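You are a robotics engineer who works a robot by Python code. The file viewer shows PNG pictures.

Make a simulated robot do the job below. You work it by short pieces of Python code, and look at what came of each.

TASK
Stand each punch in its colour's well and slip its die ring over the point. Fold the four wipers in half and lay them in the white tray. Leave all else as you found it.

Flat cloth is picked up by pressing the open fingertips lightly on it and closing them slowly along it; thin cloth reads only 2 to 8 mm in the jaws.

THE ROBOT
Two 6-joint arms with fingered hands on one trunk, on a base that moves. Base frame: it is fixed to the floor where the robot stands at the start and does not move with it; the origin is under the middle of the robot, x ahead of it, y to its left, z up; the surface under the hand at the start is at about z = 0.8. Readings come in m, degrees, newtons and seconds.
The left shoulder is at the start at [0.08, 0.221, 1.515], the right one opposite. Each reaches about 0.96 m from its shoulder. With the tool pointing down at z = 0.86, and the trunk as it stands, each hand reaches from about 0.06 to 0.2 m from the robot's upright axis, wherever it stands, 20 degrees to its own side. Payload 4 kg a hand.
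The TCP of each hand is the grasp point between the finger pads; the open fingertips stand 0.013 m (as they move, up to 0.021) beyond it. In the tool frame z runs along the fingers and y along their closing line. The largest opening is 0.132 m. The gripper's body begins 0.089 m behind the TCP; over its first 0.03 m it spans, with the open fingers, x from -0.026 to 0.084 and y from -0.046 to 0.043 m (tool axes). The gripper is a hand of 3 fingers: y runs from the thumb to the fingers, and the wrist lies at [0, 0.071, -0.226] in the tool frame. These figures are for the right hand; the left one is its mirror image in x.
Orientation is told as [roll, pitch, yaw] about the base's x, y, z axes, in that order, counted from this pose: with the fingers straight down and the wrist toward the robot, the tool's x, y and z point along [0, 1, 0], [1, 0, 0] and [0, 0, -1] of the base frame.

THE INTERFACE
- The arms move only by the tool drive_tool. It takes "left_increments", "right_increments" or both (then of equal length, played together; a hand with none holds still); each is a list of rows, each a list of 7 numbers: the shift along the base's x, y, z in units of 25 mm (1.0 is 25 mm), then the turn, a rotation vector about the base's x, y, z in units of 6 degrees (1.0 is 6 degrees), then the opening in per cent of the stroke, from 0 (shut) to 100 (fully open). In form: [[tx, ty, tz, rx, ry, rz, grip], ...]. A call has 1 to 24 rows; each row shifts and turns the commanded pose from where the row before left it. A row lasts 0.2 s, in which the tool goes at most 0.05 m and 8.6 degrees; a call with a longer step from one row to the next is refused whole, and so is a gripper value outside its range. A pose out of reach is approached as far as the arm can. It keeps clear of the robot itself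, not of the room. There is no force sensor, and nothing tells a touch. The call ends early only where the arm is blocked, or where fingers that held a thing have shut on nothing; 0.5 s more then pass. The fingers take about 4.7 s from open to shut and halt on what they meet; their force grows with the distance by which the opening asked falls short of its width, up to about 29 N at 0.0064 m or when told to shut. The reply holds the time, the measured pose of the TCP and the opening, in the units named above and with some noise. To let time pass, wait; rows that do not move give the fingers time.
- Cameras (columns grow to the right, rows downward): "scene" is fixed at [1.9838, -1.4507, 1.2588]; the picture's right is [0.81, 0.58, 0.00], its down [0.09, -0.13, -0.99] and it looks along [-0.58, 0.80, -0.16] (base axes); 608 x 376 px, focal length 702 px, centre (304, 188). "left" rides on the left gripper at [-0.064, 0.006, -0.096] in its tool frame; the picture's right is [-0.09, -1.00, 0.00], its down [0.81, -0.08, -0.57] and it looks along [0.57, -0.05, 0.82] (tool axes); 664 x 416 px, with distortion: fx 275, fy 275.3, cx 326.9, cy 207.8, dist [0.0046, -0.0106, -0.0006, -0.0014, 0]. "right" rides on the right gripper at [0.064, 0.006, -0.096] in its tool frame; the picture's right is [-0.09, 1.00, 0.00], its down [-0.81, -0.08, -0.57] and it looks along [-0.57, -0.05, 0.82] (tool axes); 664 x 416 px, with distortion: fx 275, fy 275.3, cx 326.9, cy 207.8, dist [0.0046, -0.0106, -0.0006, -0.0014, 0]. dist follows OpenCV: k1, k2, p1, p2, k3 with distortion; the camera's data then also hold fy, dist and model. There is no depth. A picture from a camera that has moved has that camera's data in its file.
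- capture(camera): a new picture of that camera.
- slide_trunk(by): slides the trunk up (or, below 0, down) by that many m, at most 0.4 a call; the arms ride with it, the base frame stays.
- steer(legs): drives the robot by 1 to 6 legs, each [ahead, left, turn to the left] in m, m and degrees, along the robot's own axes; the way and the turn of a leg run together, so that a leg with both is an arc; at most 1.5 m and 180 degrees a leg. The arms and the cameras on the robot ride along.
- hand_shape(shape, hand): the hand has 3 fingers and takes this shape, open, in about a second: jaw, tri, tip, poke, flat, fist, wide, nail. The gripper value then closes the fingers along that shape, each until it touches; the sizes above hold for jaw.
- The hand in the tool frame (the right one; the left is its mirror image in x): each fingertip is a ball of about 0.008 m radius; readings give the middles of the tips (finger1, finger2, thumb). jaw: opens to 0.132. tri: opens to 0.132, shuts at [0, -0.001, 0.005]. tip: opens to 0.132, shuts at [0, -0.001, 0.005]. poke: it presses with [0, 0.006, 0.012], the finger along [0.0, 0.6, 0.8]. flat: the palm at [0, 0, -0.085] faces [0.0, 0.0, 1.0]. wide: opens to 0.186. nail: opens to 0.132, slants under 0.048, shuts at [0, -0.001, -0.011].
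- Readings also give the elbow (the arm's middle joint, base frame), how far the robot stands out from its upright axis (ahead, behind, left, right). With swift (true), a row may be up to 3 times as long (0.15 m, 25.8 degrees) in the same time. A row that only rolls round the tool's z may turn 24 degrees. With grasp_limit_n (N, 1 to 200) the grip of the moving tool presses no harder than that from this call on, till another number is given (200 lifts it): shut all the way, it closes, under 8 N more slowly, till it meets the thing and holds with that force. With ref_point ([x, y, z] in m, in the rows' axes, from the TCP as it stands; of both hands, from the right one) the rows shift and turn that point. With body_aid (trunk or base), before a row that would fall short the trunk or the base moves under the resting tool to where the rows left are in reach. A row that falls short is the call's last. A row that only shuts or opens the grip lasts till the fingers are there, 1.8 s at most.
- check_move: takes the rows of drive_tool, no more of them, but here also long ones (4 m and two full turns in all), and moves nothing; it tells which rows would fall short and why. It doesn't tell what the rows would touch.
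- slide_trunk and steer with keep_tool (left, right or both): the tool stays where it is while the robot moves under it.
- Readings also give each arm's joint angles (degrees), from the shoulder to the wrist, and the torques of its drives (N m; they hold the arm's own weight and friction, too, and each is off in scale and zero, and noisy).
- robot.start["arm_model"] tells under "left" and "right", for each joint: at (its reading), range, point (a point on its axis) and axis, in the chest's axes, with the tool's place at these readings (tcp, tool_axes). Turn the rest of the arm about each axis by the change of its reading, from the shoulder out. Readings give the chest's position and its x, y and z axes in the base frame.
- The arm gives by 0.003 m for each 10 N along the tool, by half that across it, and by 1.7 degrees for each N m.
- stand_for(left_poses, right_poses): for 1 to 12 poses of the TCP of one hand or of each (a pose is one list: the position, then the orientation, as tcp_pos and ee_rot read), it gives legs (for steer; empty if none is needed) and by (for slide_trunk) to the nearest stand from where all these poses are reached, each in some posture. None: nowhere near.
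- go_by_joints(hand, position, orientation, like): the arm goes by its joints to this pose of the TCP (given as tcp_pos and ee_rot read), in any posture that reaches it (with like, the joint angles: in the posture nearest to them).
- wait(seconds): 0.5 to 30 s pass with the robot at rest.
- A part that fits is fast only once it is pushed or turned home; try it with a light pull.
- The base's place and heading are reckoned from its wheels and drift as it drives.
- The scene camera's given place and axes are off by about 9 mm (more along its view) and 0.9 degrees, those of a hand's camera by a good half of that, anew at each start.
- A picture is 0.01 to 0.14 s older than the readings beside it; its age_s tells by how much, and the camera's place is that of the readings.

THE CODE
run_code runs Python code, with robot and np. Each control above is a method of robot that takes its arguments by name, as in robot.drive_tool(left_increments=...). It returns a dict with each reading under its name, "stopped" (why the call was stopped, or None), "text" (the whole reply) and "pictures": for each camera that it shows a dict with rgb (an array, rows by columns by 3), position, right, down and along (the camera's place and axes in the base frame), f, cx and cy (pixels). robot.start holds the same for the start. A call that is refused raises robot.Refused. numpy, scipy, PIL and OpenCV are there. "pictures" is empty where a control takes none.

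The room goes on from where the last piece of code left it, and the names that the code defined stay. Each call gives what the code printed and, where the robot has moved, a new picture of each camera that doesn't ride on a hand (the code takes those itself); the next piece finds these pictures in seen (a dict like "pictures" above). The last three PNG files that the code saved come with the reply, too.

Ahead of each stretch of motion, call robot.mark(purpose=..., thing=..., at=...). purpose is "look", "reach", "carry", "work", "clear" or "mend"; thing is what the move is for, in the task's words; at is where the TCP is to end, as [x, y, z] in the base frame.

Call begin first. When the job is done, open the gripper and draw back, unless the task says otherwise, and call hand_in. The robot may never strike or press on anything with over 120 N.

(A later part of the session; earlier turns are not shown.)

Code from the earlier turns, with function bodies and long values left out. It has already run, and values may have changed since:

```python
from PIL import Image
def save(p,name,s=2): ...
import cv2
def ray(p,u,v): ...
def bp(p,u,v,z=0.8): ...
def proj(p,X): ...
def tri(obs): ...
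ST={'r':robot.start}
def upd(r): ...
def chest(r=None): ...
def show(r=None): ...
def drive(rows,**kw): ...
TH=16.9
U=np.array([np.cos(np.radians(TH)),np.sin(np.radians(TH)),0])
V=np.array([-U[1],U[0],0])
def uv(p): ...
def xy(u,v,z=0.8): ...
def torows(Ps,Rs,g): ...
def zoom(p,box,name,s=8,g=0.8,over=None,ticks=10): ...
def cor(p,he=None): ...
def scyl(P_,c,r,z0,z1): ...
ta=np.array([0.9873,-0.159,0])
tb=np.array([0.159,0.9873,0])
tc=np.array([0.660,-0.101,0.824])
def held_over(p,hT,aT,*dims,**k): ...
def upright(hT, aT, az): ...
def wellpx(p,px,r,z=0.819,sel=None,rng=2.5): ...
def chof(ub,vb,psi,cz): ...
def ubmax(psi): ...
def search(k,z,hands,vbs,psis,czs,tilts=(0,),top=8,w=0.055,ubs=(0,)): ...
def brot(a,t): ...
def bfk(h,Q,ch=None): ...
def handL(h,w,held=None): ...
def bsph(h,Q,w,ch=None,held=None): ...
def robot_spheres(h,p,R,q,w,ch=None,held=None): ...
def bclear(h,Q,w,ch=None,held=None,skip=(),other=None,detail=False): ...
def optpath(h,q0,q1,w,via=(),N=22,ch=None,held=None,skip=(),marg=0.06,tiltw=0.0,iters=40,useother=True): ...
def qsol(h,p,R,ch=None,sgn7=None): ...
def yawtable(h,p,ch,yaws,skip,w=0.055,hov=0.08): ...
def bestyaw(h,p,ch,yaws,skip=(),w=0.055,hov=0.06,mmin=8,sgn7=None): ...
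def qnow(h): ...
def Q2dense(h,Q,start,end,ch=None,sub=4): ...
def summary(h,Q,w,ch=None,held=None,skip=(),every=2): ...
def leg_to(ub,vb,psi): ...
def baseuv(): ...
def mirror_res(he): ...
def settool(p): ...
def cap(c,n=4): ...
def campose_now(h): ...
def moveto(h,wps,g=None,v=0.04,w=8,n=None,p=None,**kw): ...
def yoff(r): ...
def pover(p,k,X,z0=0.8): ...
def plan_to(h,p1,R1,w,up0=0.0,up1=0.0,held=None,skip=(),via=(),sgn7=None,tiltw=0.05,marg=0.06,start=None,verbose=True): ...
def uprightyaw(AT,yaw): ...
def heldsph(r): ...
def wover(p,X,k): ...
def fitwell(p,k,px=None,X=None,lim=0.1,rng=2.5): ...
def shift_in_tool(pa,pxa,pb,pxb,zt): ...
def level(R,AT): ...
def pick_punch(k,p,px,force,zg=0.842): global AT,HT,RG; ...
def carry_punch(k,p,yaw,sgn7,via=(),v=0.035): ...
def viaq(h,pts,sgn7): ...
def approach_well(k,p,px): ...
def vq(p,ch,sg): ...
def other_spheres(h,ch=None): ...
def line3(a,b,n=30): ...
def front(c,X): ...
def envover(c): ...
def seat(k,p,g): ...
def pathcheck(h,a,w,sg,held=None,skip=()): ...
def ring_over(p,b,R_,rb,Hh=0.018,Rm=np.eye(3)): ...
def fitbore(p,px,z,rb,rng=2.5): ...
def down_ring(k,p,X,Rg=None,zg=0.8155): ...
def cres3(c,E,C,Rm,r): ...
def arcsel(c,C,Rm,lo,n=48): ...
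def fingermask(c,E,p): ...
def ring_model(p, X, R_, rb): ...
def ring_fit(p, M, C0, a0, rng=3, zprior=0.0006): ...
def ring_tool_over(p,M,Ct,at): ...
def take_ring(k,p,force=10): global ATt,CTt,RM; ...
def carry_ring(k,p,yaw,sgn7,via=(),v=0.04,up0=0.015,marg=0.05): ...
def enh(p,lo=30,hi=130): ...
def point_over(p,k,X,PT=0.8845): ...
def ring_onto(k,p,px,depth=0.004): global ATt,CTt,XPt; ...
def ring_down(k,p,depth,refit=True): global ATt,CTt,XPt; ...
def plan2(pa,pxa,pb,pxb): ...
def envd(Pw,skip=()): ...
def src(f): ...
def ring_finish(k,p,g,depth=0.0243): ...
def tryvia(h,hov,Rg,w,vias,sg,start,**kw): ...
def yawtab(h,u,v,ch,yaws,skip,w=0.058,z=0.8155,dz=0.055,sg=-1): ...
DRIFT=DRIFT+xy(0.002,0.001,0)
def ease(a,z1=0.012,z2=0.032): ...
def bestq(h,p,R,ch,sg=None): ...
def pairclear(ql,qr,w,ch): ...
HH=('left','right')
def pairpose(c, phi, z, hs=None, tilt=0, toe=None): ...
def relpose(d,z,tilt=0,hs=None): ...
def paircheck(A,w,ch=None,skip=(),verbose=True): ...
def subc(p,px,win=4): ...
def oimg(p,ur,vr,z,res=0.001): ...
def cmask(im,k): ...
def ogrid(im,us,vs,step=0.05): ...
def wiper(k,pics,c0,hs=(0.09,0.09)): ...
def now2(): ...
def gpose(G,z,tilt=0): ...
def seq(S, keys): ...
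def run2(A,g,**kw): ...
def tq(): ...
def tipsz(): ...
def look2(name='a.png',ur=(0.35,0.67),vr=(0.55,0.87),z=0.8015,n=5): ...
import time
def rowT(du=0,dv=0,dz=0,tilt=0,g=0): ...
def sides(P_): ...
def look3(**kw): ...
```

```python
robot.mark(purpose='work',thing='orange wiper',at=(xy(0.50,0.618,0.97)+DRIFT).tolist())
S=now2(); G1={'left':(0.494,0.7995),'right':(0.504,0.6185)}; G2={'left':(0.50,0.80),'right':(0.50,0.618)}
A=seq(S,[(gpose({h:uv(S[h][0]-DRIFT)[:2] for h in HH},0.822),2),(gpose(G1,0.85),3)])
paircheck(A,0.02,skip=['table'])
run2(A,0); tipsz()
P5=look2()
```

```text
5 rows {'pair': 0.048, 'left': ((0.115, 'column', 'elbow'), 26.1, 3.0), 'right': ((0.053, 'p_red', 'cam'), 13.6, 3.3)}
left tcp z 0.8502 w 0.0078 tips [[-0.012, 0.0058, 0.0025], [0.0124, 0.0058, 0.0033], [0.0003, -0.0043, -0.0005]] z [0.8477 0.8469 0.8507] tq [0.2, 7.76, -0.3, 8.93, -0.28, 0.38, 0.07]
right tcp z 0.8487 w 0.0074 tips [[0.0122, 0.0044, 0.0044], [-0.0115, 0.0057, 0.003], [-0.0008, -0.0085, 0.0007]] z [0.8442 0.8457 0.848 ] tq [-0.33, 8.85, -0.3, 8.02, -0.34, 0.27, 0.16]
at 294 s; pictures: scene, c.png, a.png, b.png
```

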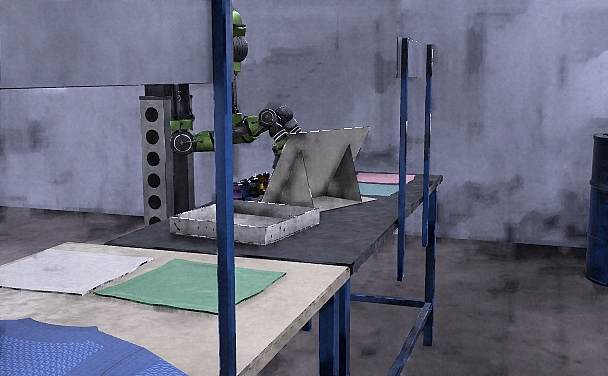

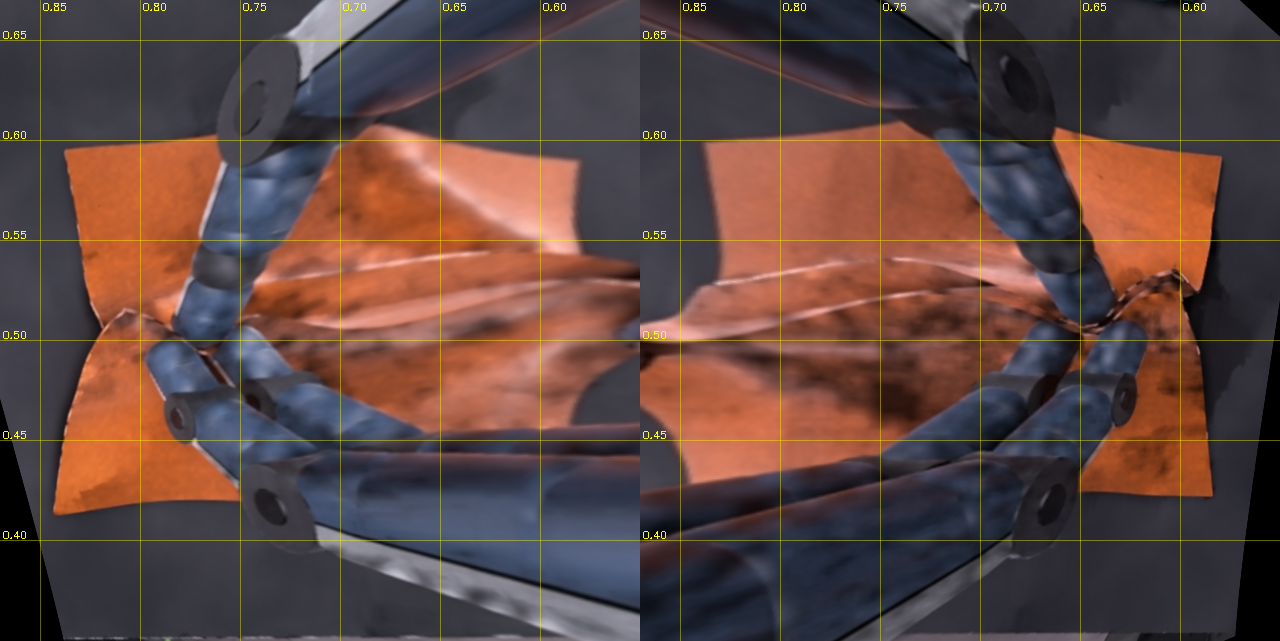

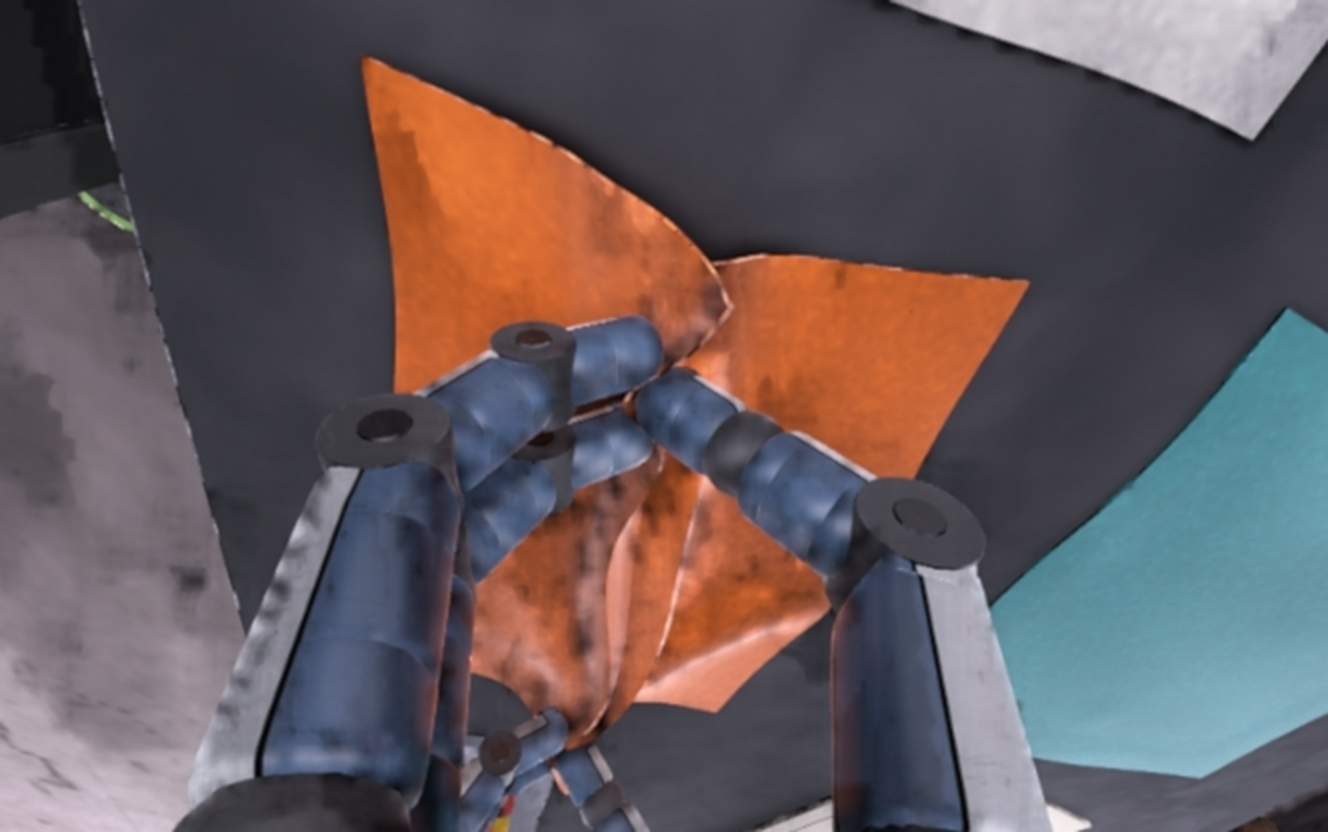

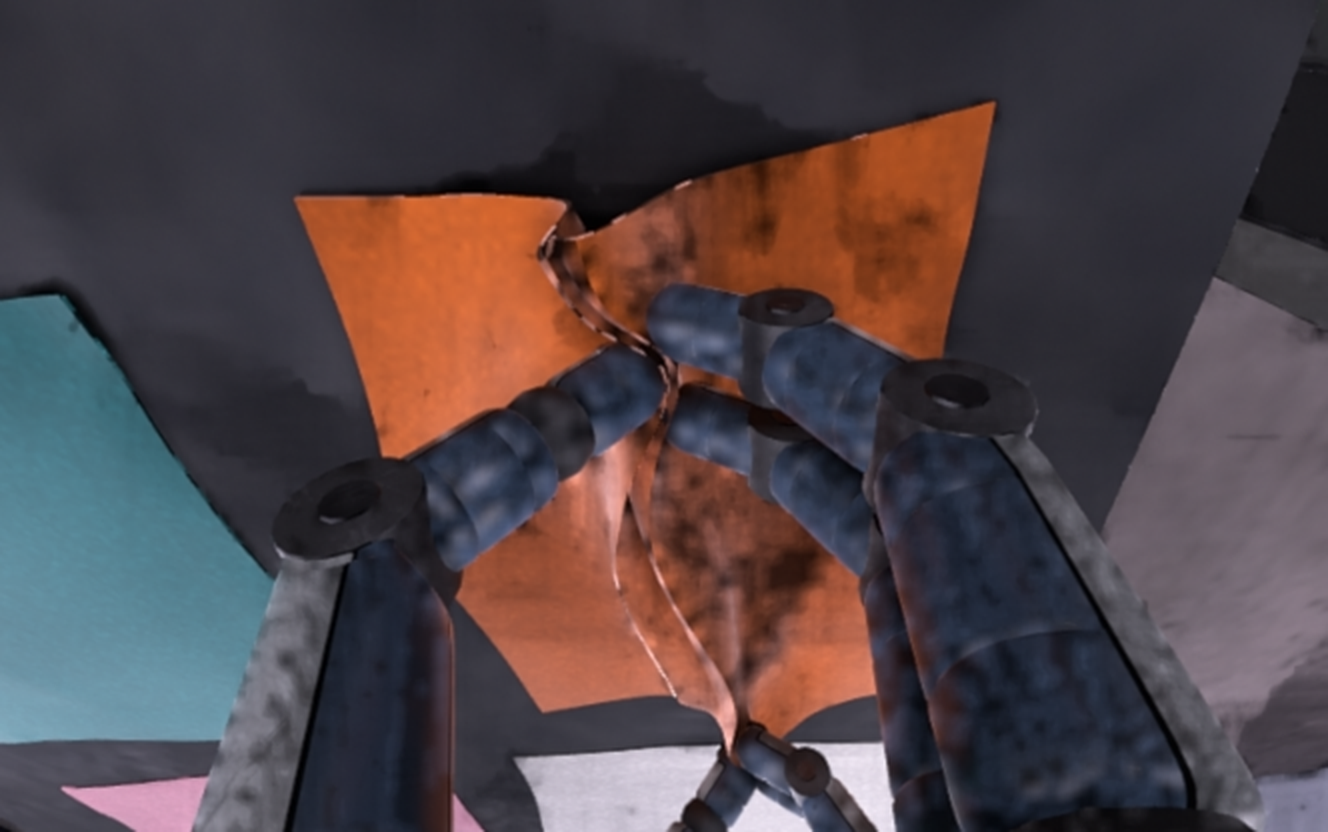

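```python
robot.mark(purpose='carry',thing='orange wiper',at=(xy(0.64,-0.19,0.83)+DRIFT).tolist())
S=now2(); G2={'left':(0.505,0.801),'right':(0.505,0.617)}
A=seq(S,[(gpose(G2,0.86),1),(gpose(G2,0.96),5),(gpose({'left':(0.515,0.801),'right':(0.515,0.617)},1.02,5),3),(gpose({'left':(0.52,0.801),'right':(0.52,0.617)},1.035,8),1)])
paircheck(A,0.02,skip=['table'])
run2(A,0); tipsz(); time.sleep(1.0)
PL=cap('left',4); PR=cap('right',4); save(PL,'a.png'); save(PR,'b.png')
Sc=cap('scene',4); zoom(Sc,(220,90,400,220),'c.png',6);
```

```text
10 rows {'pair': 0.051, 'left': ((0.12, 'column', 'elbow'), 12.0, 4.7), 'right': ((0.074, 'p_red', 'cam'), 11.1, 3.4)}
left tcp z 1.0353 w 0.0078 tips [[-0.012, 0.0058, 0.0025], [0.0124, 0.0058, 0.0033], [0.0003, -0.0043, -0.0005]] z [1.0318 1.0315 1.0364] tq [-0.47, 11.03, -0.53, 6.8, -0.31, 0.55, 0.07]
right tcp z 1.0345 w 0.0076 tips [[0.0122, 0.0044, 0.0044], [-0.0115, 0.0057, 0.003], [-0.0008, -0.0085, 0.0007]] z [1.0294 1.0309 1.035 ] tq [-1.06, 10.83, -0.37, 6.59, -0.48, 0.65, 0.22]
at 298 s; pictures: scene, a.png, b.png, c.png
```

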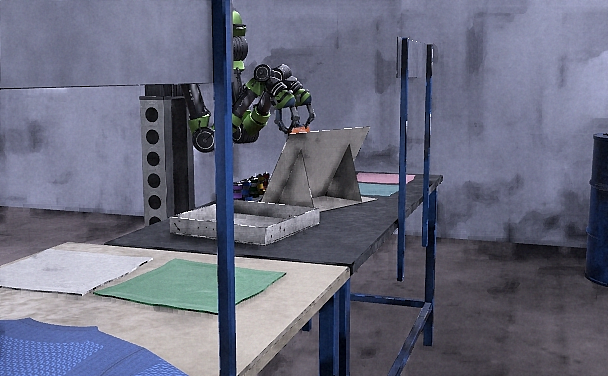

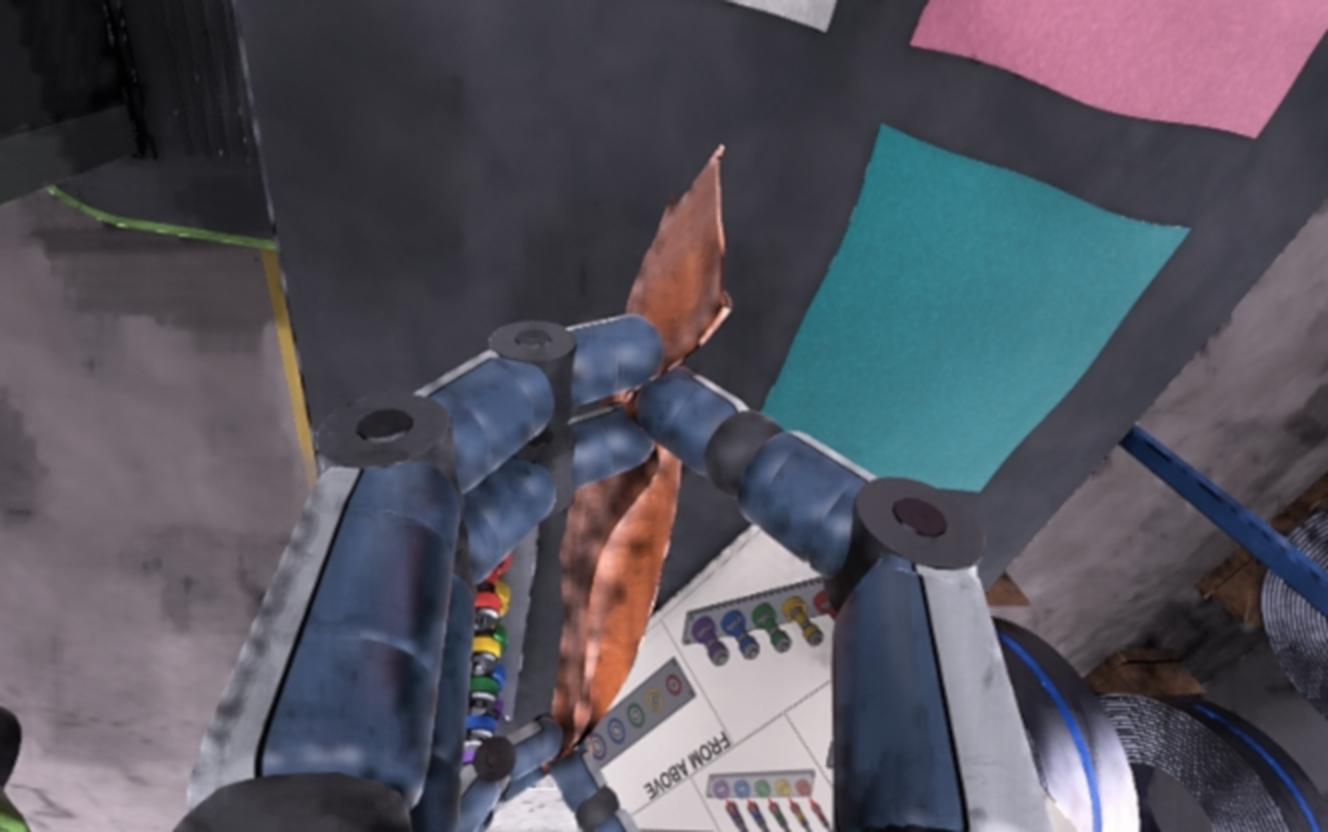

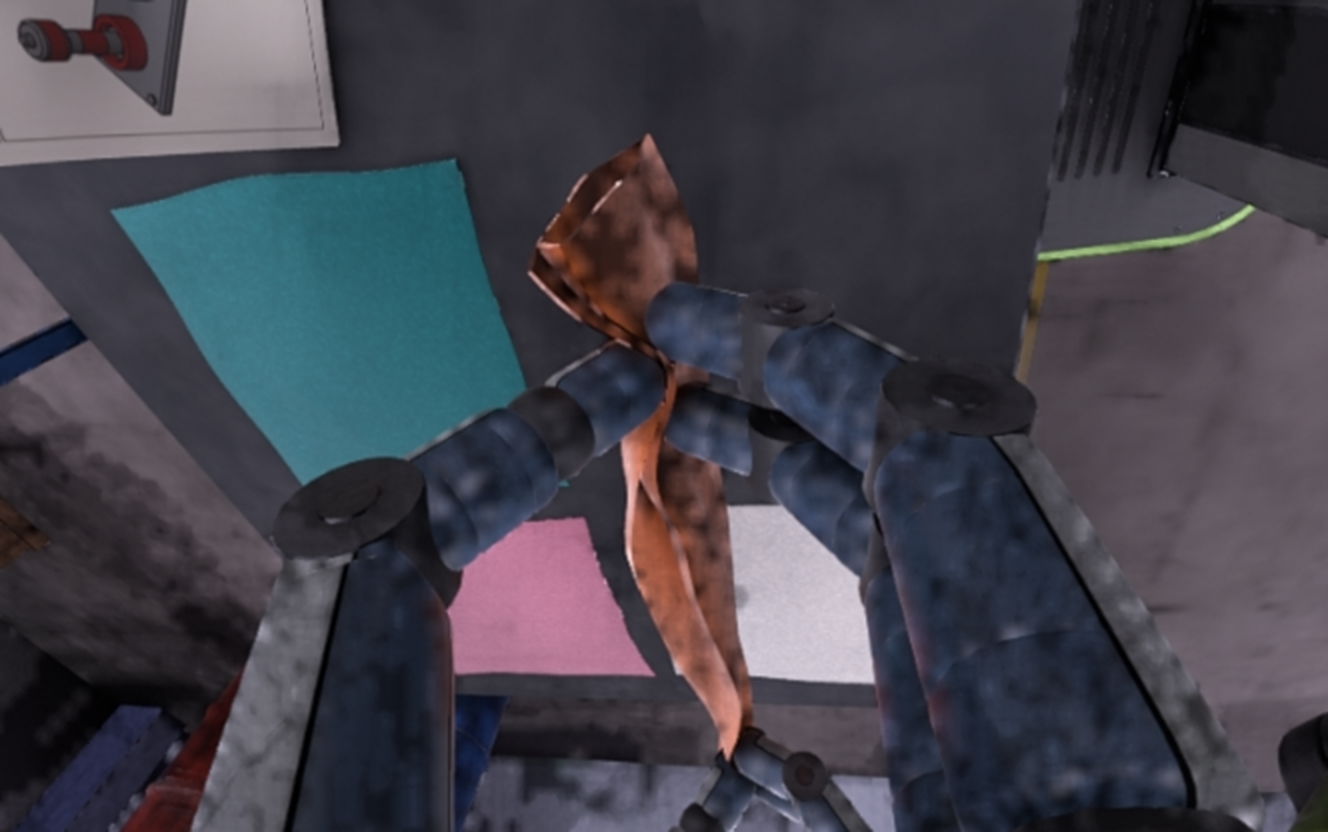

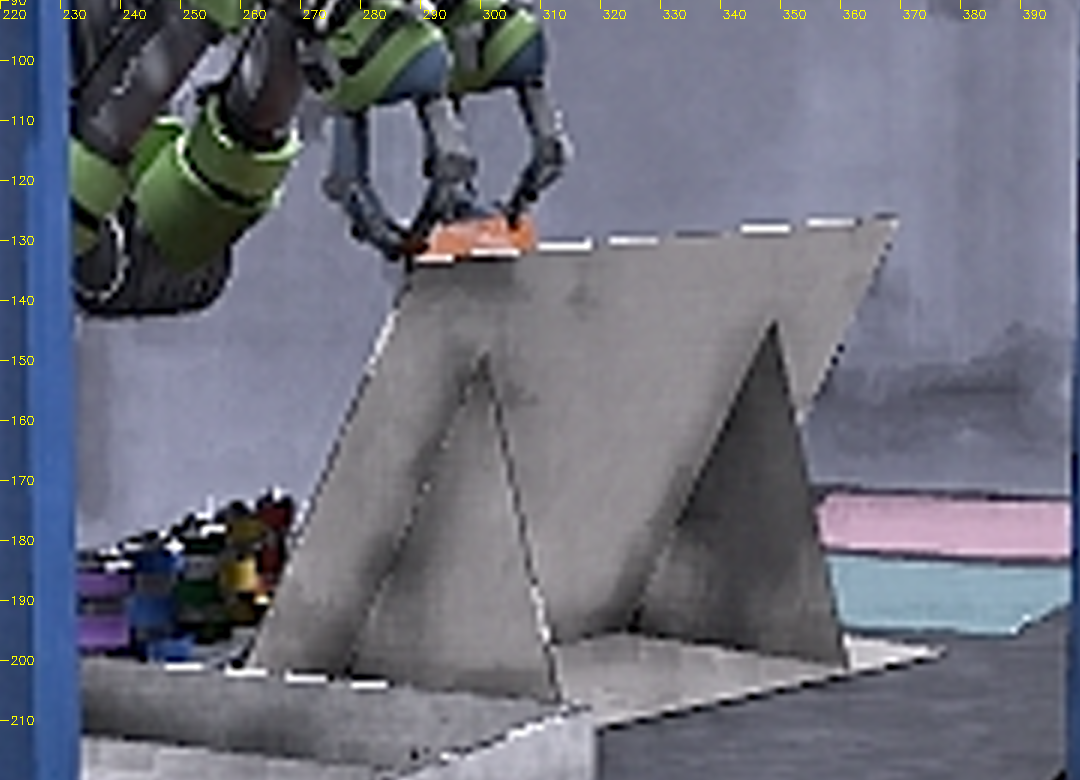

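```python
def onplane(p,px,v0):
    c=cor(p); d=ray(c,*px); t=((xy(0,v0,0)+DRIFT-c['position'])@V)/(d@V); return uv(c['position']+t*d-DRIFT)
for v0 in (0.835,0.845): print('left low corner',onplane(PL,(361,73),v0))
for v0 in (0.58,0.59): print('right low corner',onplane(PR,(323.5,67),v0),onplane(PR,(310,90),v0))
for z,d,t in [(1.06,0.48,8),(1.06,0.48,15),(1.07,0.49,15),(1.08,0.49,15),(1.08,0.50,20)]:
    T=relpose(d,z,t); print(z,d,t,[ (round(bestq(h,*T[h],None,-1)[0]),bestq(h,*T[h],None,-1)[1].round().tolist()) for h in HH])
def sweep(to,hang=0.15,w=0.02,n=15):
    (u0,v0),p0=baseuv(); L=leg_to(*to); Q={h:np.array([ST['r'][h+'_joint angles']],float) for h in HH}; cz=chest()[0][2]; out=[]
    for t in np.linspace(0,1,n):
        th=L[2]*t; a=np.radians(p0+th/2); k=np.sinc(np.radians(th)/2/np.pi)*t
        ch=chof(u0+k*(L[0]*np.cos(a)-L[1]*np.sin(a)),v0+k*(L[0]*np.sin(a)+L[1]*np.cos(a)),p0+th,cz)
        o=[bclear(h,Q[h],w,ch,detail=True)[0] for h in HH]; o=[x for x in o]
        if hang:
            a_,b_=[bfk(h,Q[h],ch)[0][0] for h in HH]; pts=np.array([a_+(b_-a_)*s-[0,0,z] for s in np.linspace(-0.25,1.25,25) for z in np.linspace(0,hang,6)])
            D=envd(pts); kk=min(D,key=lambda k:D[k].min()); o.append((round(float(D[kk].min()),3),kk,'cloth'))
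        out.append(min(o))
    return out
print(sweep((0.067,-0.007,-9)))
```

```text
left low corner [0.5619 0.835  0.8925]
left low corner [0.5416 0.845  0.9627]
right low corner [0.5252 0.58   0.9658] [0.5226 0.58   1.018 ]
right low corner [0.539  0.59   0.8901] [0.5353 0.59   0.9665]
1.06 0.48 8 [(10, [-25.0, 12.0, 0.0, 135.0, -23.0, -102.0, -162.0]), (10, [-25.0, 12.0, 0.0, 135.0, -23.0, -102.0, -162.0])]
1.06 0.48 15 [(9, [-27.0, 7.0, 0.0, 138.0, -26.0, -94.0, -160.0]), (9, [-27.0, 7.0, 0.0, 138.0, -26.0, -95.0, -160.0])]
1.07 0.49 15 [(10, [-26.0, 10.0, 0.0, 137.0, -25.0, -96.0, -161.0]), (10, [-26.0, 10.0, 0.0, 137.0, -26.0, -96.0, -161.0])]
1.08 0.49 15 [(9, [-26.0, 11.0, 0.0, 138.0, -25.0, -97.0, -162.0]), (9, [-26.0, 11.0, 0.0, 138.0, -26.0, -98.0, -162.0])]
1.08 0.5 20 [(9, [-26.0, 9.0, 0.0, 138.0, -27.0, -91.0, -161.0]), (9, [-27.0, 9.0, 0.0, 138.0, -27.0, -91.0, -161.0])]
[(0.079, 'p_red', 'cloth'), (0.032, 'p_red', 'cloth'), (0.023, 'p_red', 'cloth'), (0.023, 'p_yellow', 'cloth'), (0.024, 'p_green', 'cloth'), (0.023, 'p_blue', 'cloth'), (0.025, 'p_purple', 'cloth'), (0.021, 'p_purple', 'cloth'), (0.027, 'p_purple', 'cloth'), (0.033, 'p_purple', 'cloth'), (0.039, 'tray', 'cloth'), (0.04, 'tray', 'cloth'), (0.04, 'tray', 'cloth'), (0.041, 'tray', 'cloth'), (0.043, 'tray', 'cloth')]
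at 298 s; pictures: none, as the robot has not moved
```

```python
S=now2(); A=seq(S,[(gpose({'left':(0.52,0.801),'right':(0.52,0.617)},1.065,12),3)])
run2(A,0); print(min(sweep((0.067,-0.007,-9))))
upd(robot.steer(legs=[leg_to(0.067,-0.007,-9)])); show(); print(baseuv()); time.sleep(1.0)
PL=cap('left',4); PR=cap('right',4); save(PL,'a.png'); save(PR,'b.png')
Sc=cap('scene',4); zoom(Sc,(150,80,340,260),'c.png',6);
```

```text
(0.04, 'p_blue', 'cloth')
t 303.2 stopped None base [0.0749, 0.0124, 8.3] chest z 1.3648
  left [0.532, 0.1734, 1.065] [1.3, 11.9, -163.6] w 0.0078 q [-26.5, 9.5, 0.0, 138.6, -26.2, -100.1, -161.3]
  right [0.5592, -0.0081, 1.0652] [-1.5, 11.8, -178.0] w 0.0076 q [-26.1, 9.6, 0.0, 138.6, -24.1, -99.7, -162.2]
(array([ 0.0742, -0.0133]), -8.6)
at 304 s; pictures: scene, a.png, b.png, c.png
```

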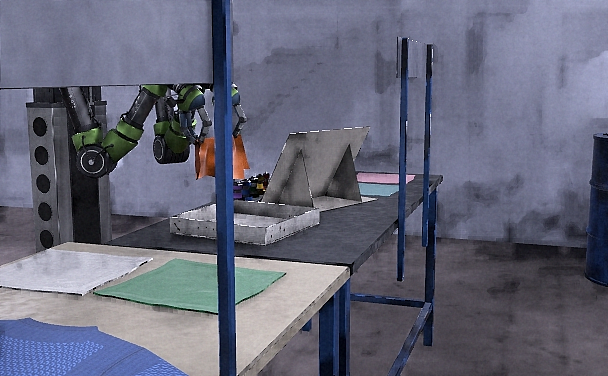

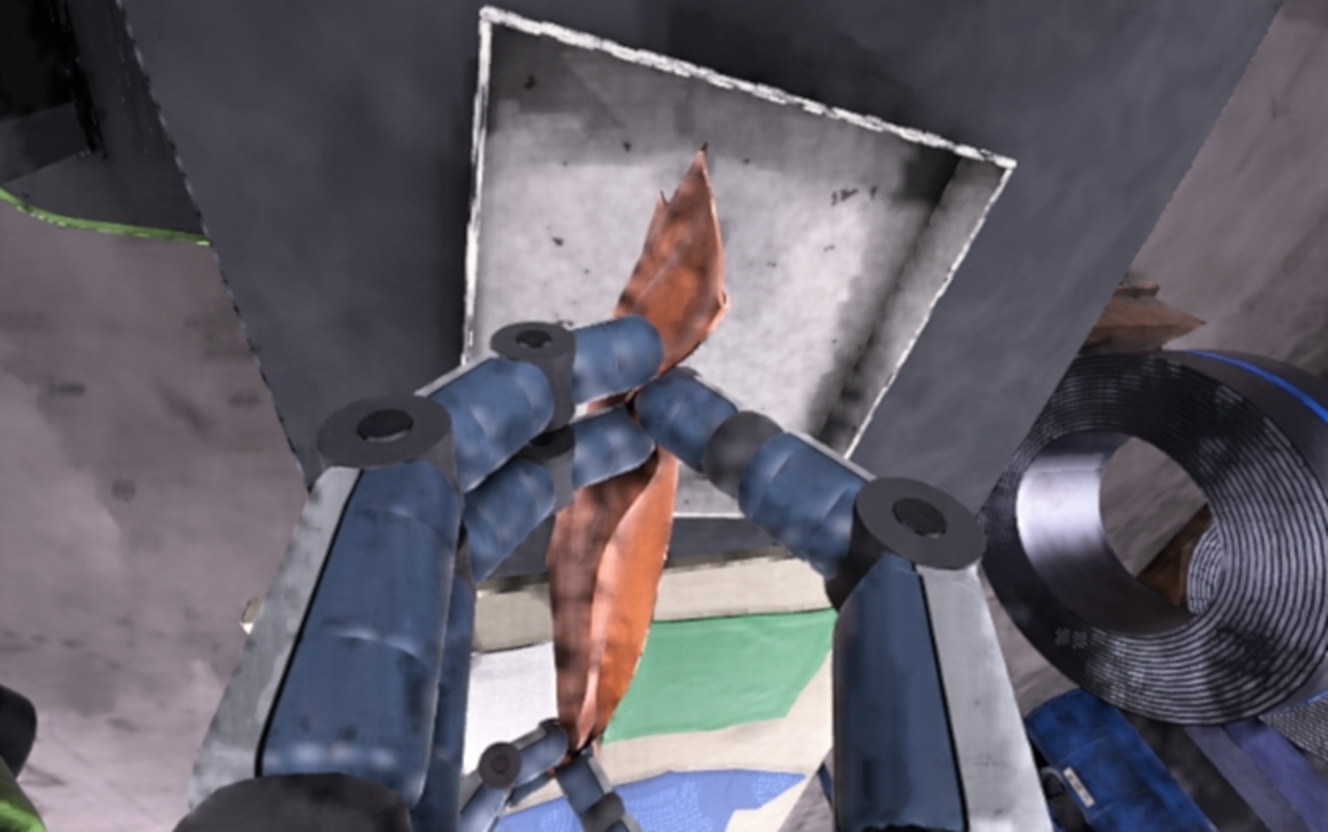

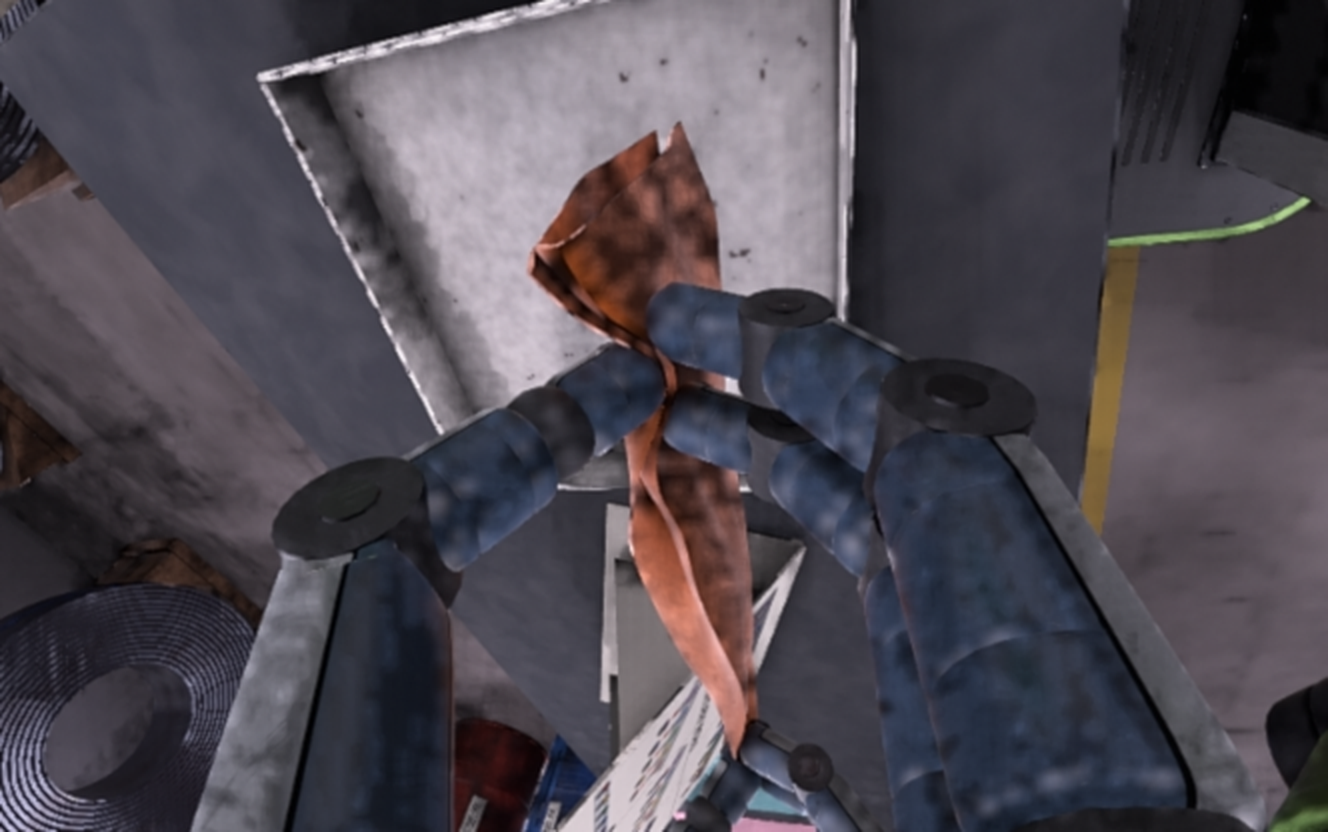

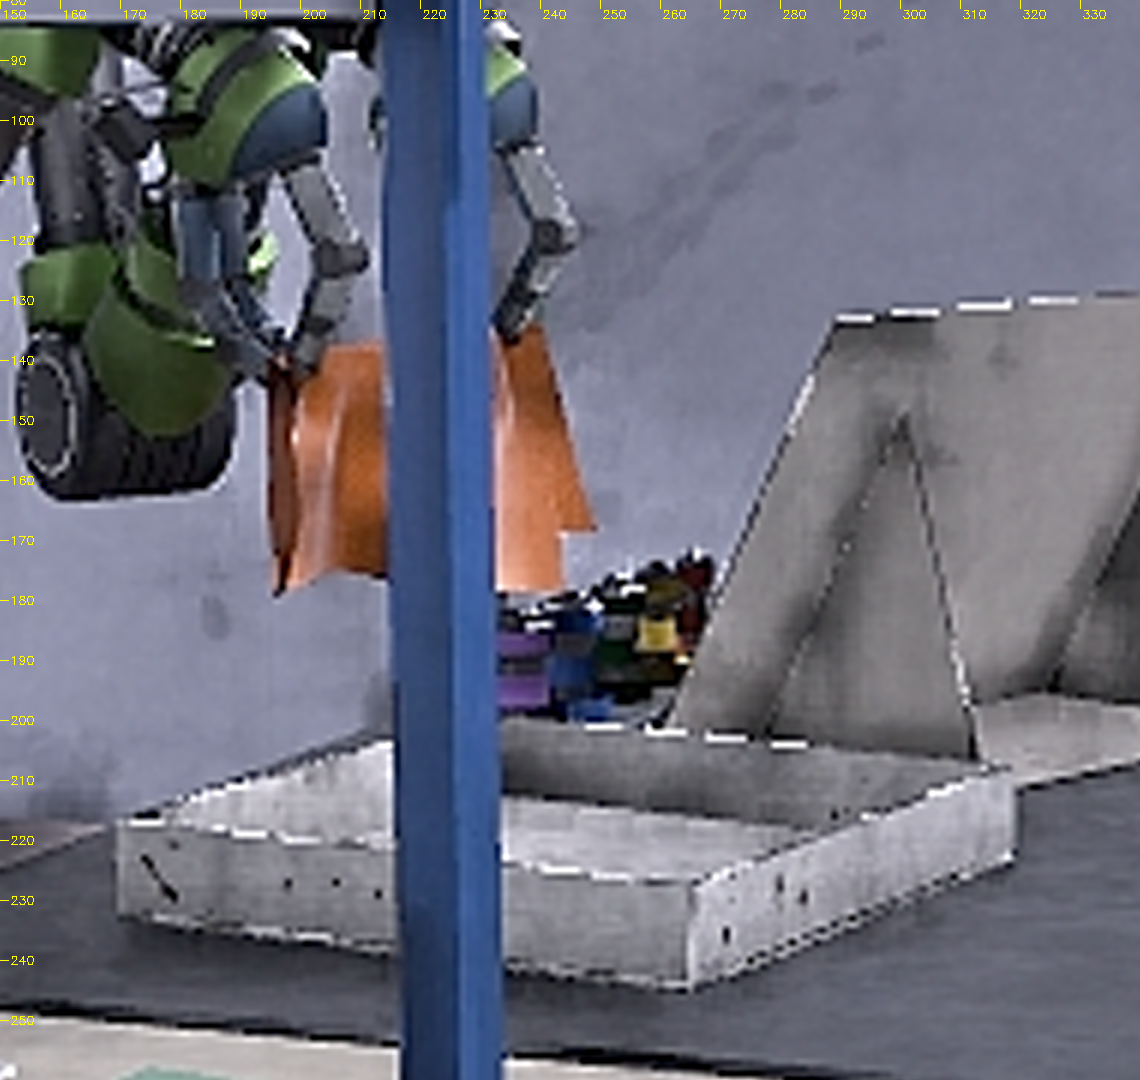

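```python
cNL=uv(bp(cor(PL),241.5,3,0.849)-DRIFT); cFL=uv(bp(cor(PL),508,81,0.849)-DRIFT); cFR=uv(bp(cor(PR),128.5,37.5,0.849)-DRIFT)
print(cNL,cFL,cFR,np.linalg.norm(cFL-cNL),np.linalg.norm(cFL-cFR)); print('centre',(cNL+cFR)/2,'angle',np.degrees(np.arctan2(*(cFL-cNL)[1::-1])),np.degrees(np.arctan2(*(cFL-cFR)[1::-1]))-90)
print(tc,ta,tb)
# floor marks seen by both cameras
for a,b in [((278.5,120.5),(369,126))]:
    print(tri([(cor(PL),*a),(cor(PR),*b)]))
Image.fromarray(np.hstack([ogrid(*oimg(p_,(0.44,0.88),(-0.32,0.12),0.849,0.0007)) for p_ in (PL,PR)])).save('a.png')
Image.fromarray(np.hstack([ogrid(*oimg(p_,(0.44,0.88),(-0.32,0.12),0.804,0.0007)) for p_ in (PL,PR)])).save('b.png')
```

```text
[0.5196 0.0718 0.849 ] [0.8323 0.0198 0.849 ] [ 0.7823 -0.2939  0.849 ] 0.3169901532788041 0.31756187602297914
centre [ 0.651 -0.111  0.849] angle -9.453048705275323 -9.05076183500988
[ 0.66  -0.101  0.824] [ 0.9873 -0.159   0.    ] [0.159  0.9873 0.    ]
(array([0.5629, 0.0915, 0.7248]), [array([4.8, 1. ]), array([ 4.9, -0.7])])
at 304 s; pictures: a.png, b.png
```

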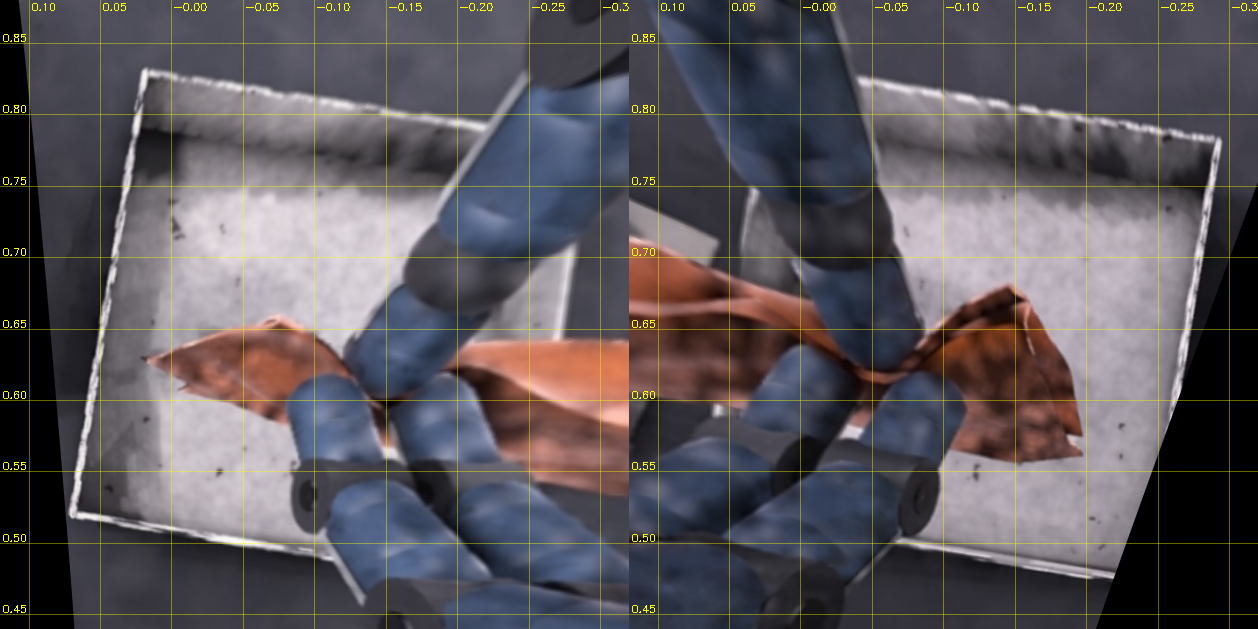

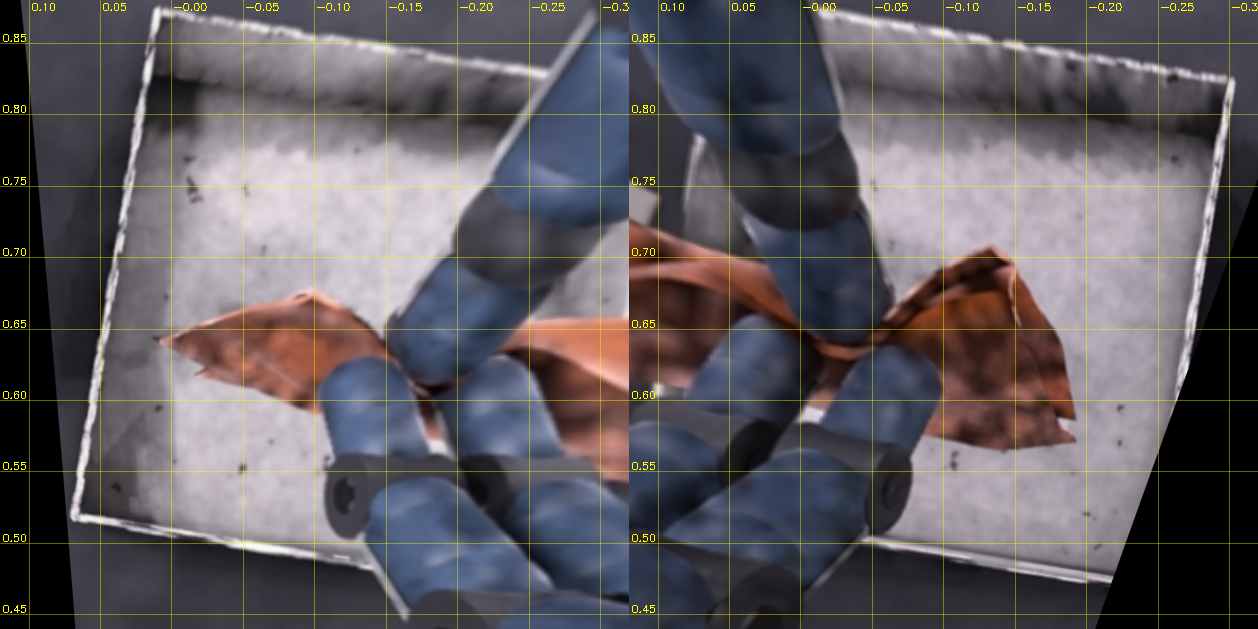

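```python
DRIFT=DRIFT+xy(-0.009,-0.010,0)
TA=-9.25
def tpose(s,z,tilt=0,t=0.0,hs=0.092):
    a=np.radians(TA); c=xy(tc[0]+s*np.cos(a)-t*np.sin(a),tc[1]+s*np.sin(a)+t*np.cos(a),z)+DRIFT
    return pairpose(c,TH+TA,z,hs,tilt)
def tst(p):
    d=uv(p-DRIFT)-np.r_[tc[:2],0]; a=np.radians(TA); return np.array([d[0]*np.cos(a)+d[1]*np.sin(a),-d[0]*np.sin(a)+d[1]*np.cos(a),d[2]])
S=now2(); print([tst(S[h][0]) for h in HH])
K=[(tpose(-0.124,1.045,10),1),(tpose(-0.128,0.975,3),3),(tpose(-0.128,0.955,0),2),(tpose(-0.085,0.907,-14),5),(tpose(-0.036,0.853,-29),5),(tpose(-0.012,0.835,-35),3)]
A=seq(S,K); Q,pcs=paircheck(A,0.02); print(Q['left'][-1],Q['right'][-1])
for h in HH: print(bclear(h,Q[h],0.02,detail=True))
rows={h:torows(*A[h],0) for h in HH}
print(robot.check_move(left_increments=rows['left'],right_increments=rows['right'])['text'][:400])
```

```text
[array([-0.1109,  0.1014,  1.0648]), array([-0.1057, -0.0817,  1.0653])]
19 rows {'pair': 0.049, 'left': ((0.012, 'table', 'tip'), 9.3, 7.1), 'right': ((0.012, 'table', 'tip'), 8.3, 7.0)}
[ -14.4448   34.8605    0.       58.0608   -5.7017  -89.057  -160.686 ] [ -12.6304   33.5471    0.       60.3341   -5.4759  -89.9072 -161.4082]
[(0.146, 'board', 'fing'), (0.154, 'board', 'knuck'), (0.149, 'board', 'knuck'), (0.136, 'tray', 'tip'), (0.113, 'tray', 'tip'), (0.104, 'tray', 'tip'), (0.094, 'tray', 'tip'), (0.087, 'tray', 'tip'), (0.081, 'tray', 'tip'), (0.076, 'tray', 'tip'), (0.072, 'tray', 'tip'), (0.07, 'tray', 'tip'), (0.063, 'tray', 'tip'), (0.057, 'tray', 'tip'), (0.052, 'tray', 'tip'), (0.043, 'table', 'tip'), (0.031, 'table', 'tip'), (0.025, 'table', 'tip'), (0.018, 'table', 'tip'), (0.012, 'table', 'tip')]
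[(0.187, 'table', 'fore'), (0.169, 'column', 'elbow'), (0.159, 'tray', 'tip'), (0.136, 'tray', 'tip'), (0.113, 'tray', 'tip'), (0.104, 'tray', 'tip'), (0.094, 'tray', 'tip'), (0.087, 'tray', 'tip'), (0.081, 'tray', 'tip'), (0.076, 'tray', 'tip'), (0.072, 'tray', 'tip'), (0.071, 'tray', 'tip'), (0.064, 'tray', 'tip'), (0.058, 'tray', 'tip'), (0.053, 'tray', 'tip'), (0.043, 'table', 'tip'), (0.031, 'table', 'tip'), (0.025, 'table', 'tip'), (0.018, 'table', 'tip'), (0.012, 'table', 'tip')]
every row is in reach
left fingertips at the last pose, as now bent (base frame): [[0.622, 0.186, 0.837], [0.627, 0.163, 0.835], [0.635, 0.177, 0.833]]
right fingertips at the last pose, as now bent (base frame): [[0.648, -0.019, 0.835], [0.647, 0.005, 0.835], [0.66, -0.007, 0.829]]
at 304 s; pictures: scene
```

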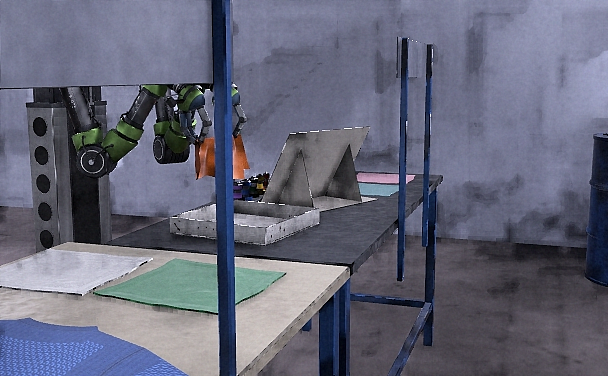

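```python
robot.mark(purpose='carry',thing='orange wiper',at=A['right'][0][-1].tolist())
drive({h:rows[h][:13] for h in HH}); tipsz()
def timg(p,z=0.806,res=0.0006,sr=(-0.18,0.18),tr=(-0.18,0.18)):
    ss=np.arange(sr[1],sr[0],-res); ts=np.arange(tr[1],tr[0],-res); Sg,Tg=np.meshgrid(ss,ts,indexing='ij'); a=np.radians(TA)
    Pw=(tc[0]+Sg*np.cos(a)-Tg*np.sin(a))[...,None]*U+(tc[1]+Sg*np.sin(a)+Tg*np.cos(a))[...,None]*V+[0,0,z]+DRIFT; c=cor(p); px=proj(c,Pw.reshape(-1,3)).reshape(*Sg.shape,2)
    ok=((Pw-c['position'])@c['along'])>0.25*np.linalg.norm(Pw-c['position'],axis=2); px[~ok]=-9
    return cv2.remap(p['rgb'],px[...,0].astype(np.float32),px[...,1].astype(np.float32),cv2.INTER_LINEAR),ss,ts
def lookT(z=0.806):
    P_=[cap(h,4) for h in HH]; Image.fromarray(np.hstack([ogrid(*timg(p_,z)) for p_ in P_])).save('c.png'); save(P_[0],'a.png'); save(P_[1],'b.png')
    print([tst(p_['tcp']).round(4) for p_ in P_]); return P_
PT1=lookT()
```

```text
left tcp z 0.8858 w 0.0078 tips [[-0.012, 0.0058, 0.0025], [0.0124, 0.0058, 0.0033], [0.0003, -0.0043, -0.0005]] z [0.8859 0.8841 0.8848] tq [-0.55, 16.39, -0.53, 8.14, -0.23, 0.14, 0.13]
right tcp z 0.8856 w 0.0074 tips [[0.0122, 0.0044, 0.0044], [-0.0125, 0.0063, 0.0034], [-0.0008, -0.0085, 0.0007]] z [0.8834 0.884  0.882 ] tq [-0.66, 14.86, -0.44, 7.61, -0.35, 0.11, 0.26]
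[array([-0.0666,  0.092 ,  0.8855]), array([-0.0659, -0.0919,  0.8856])]
at 308 s; pictures: scene, c.png, a.png, b.png
```

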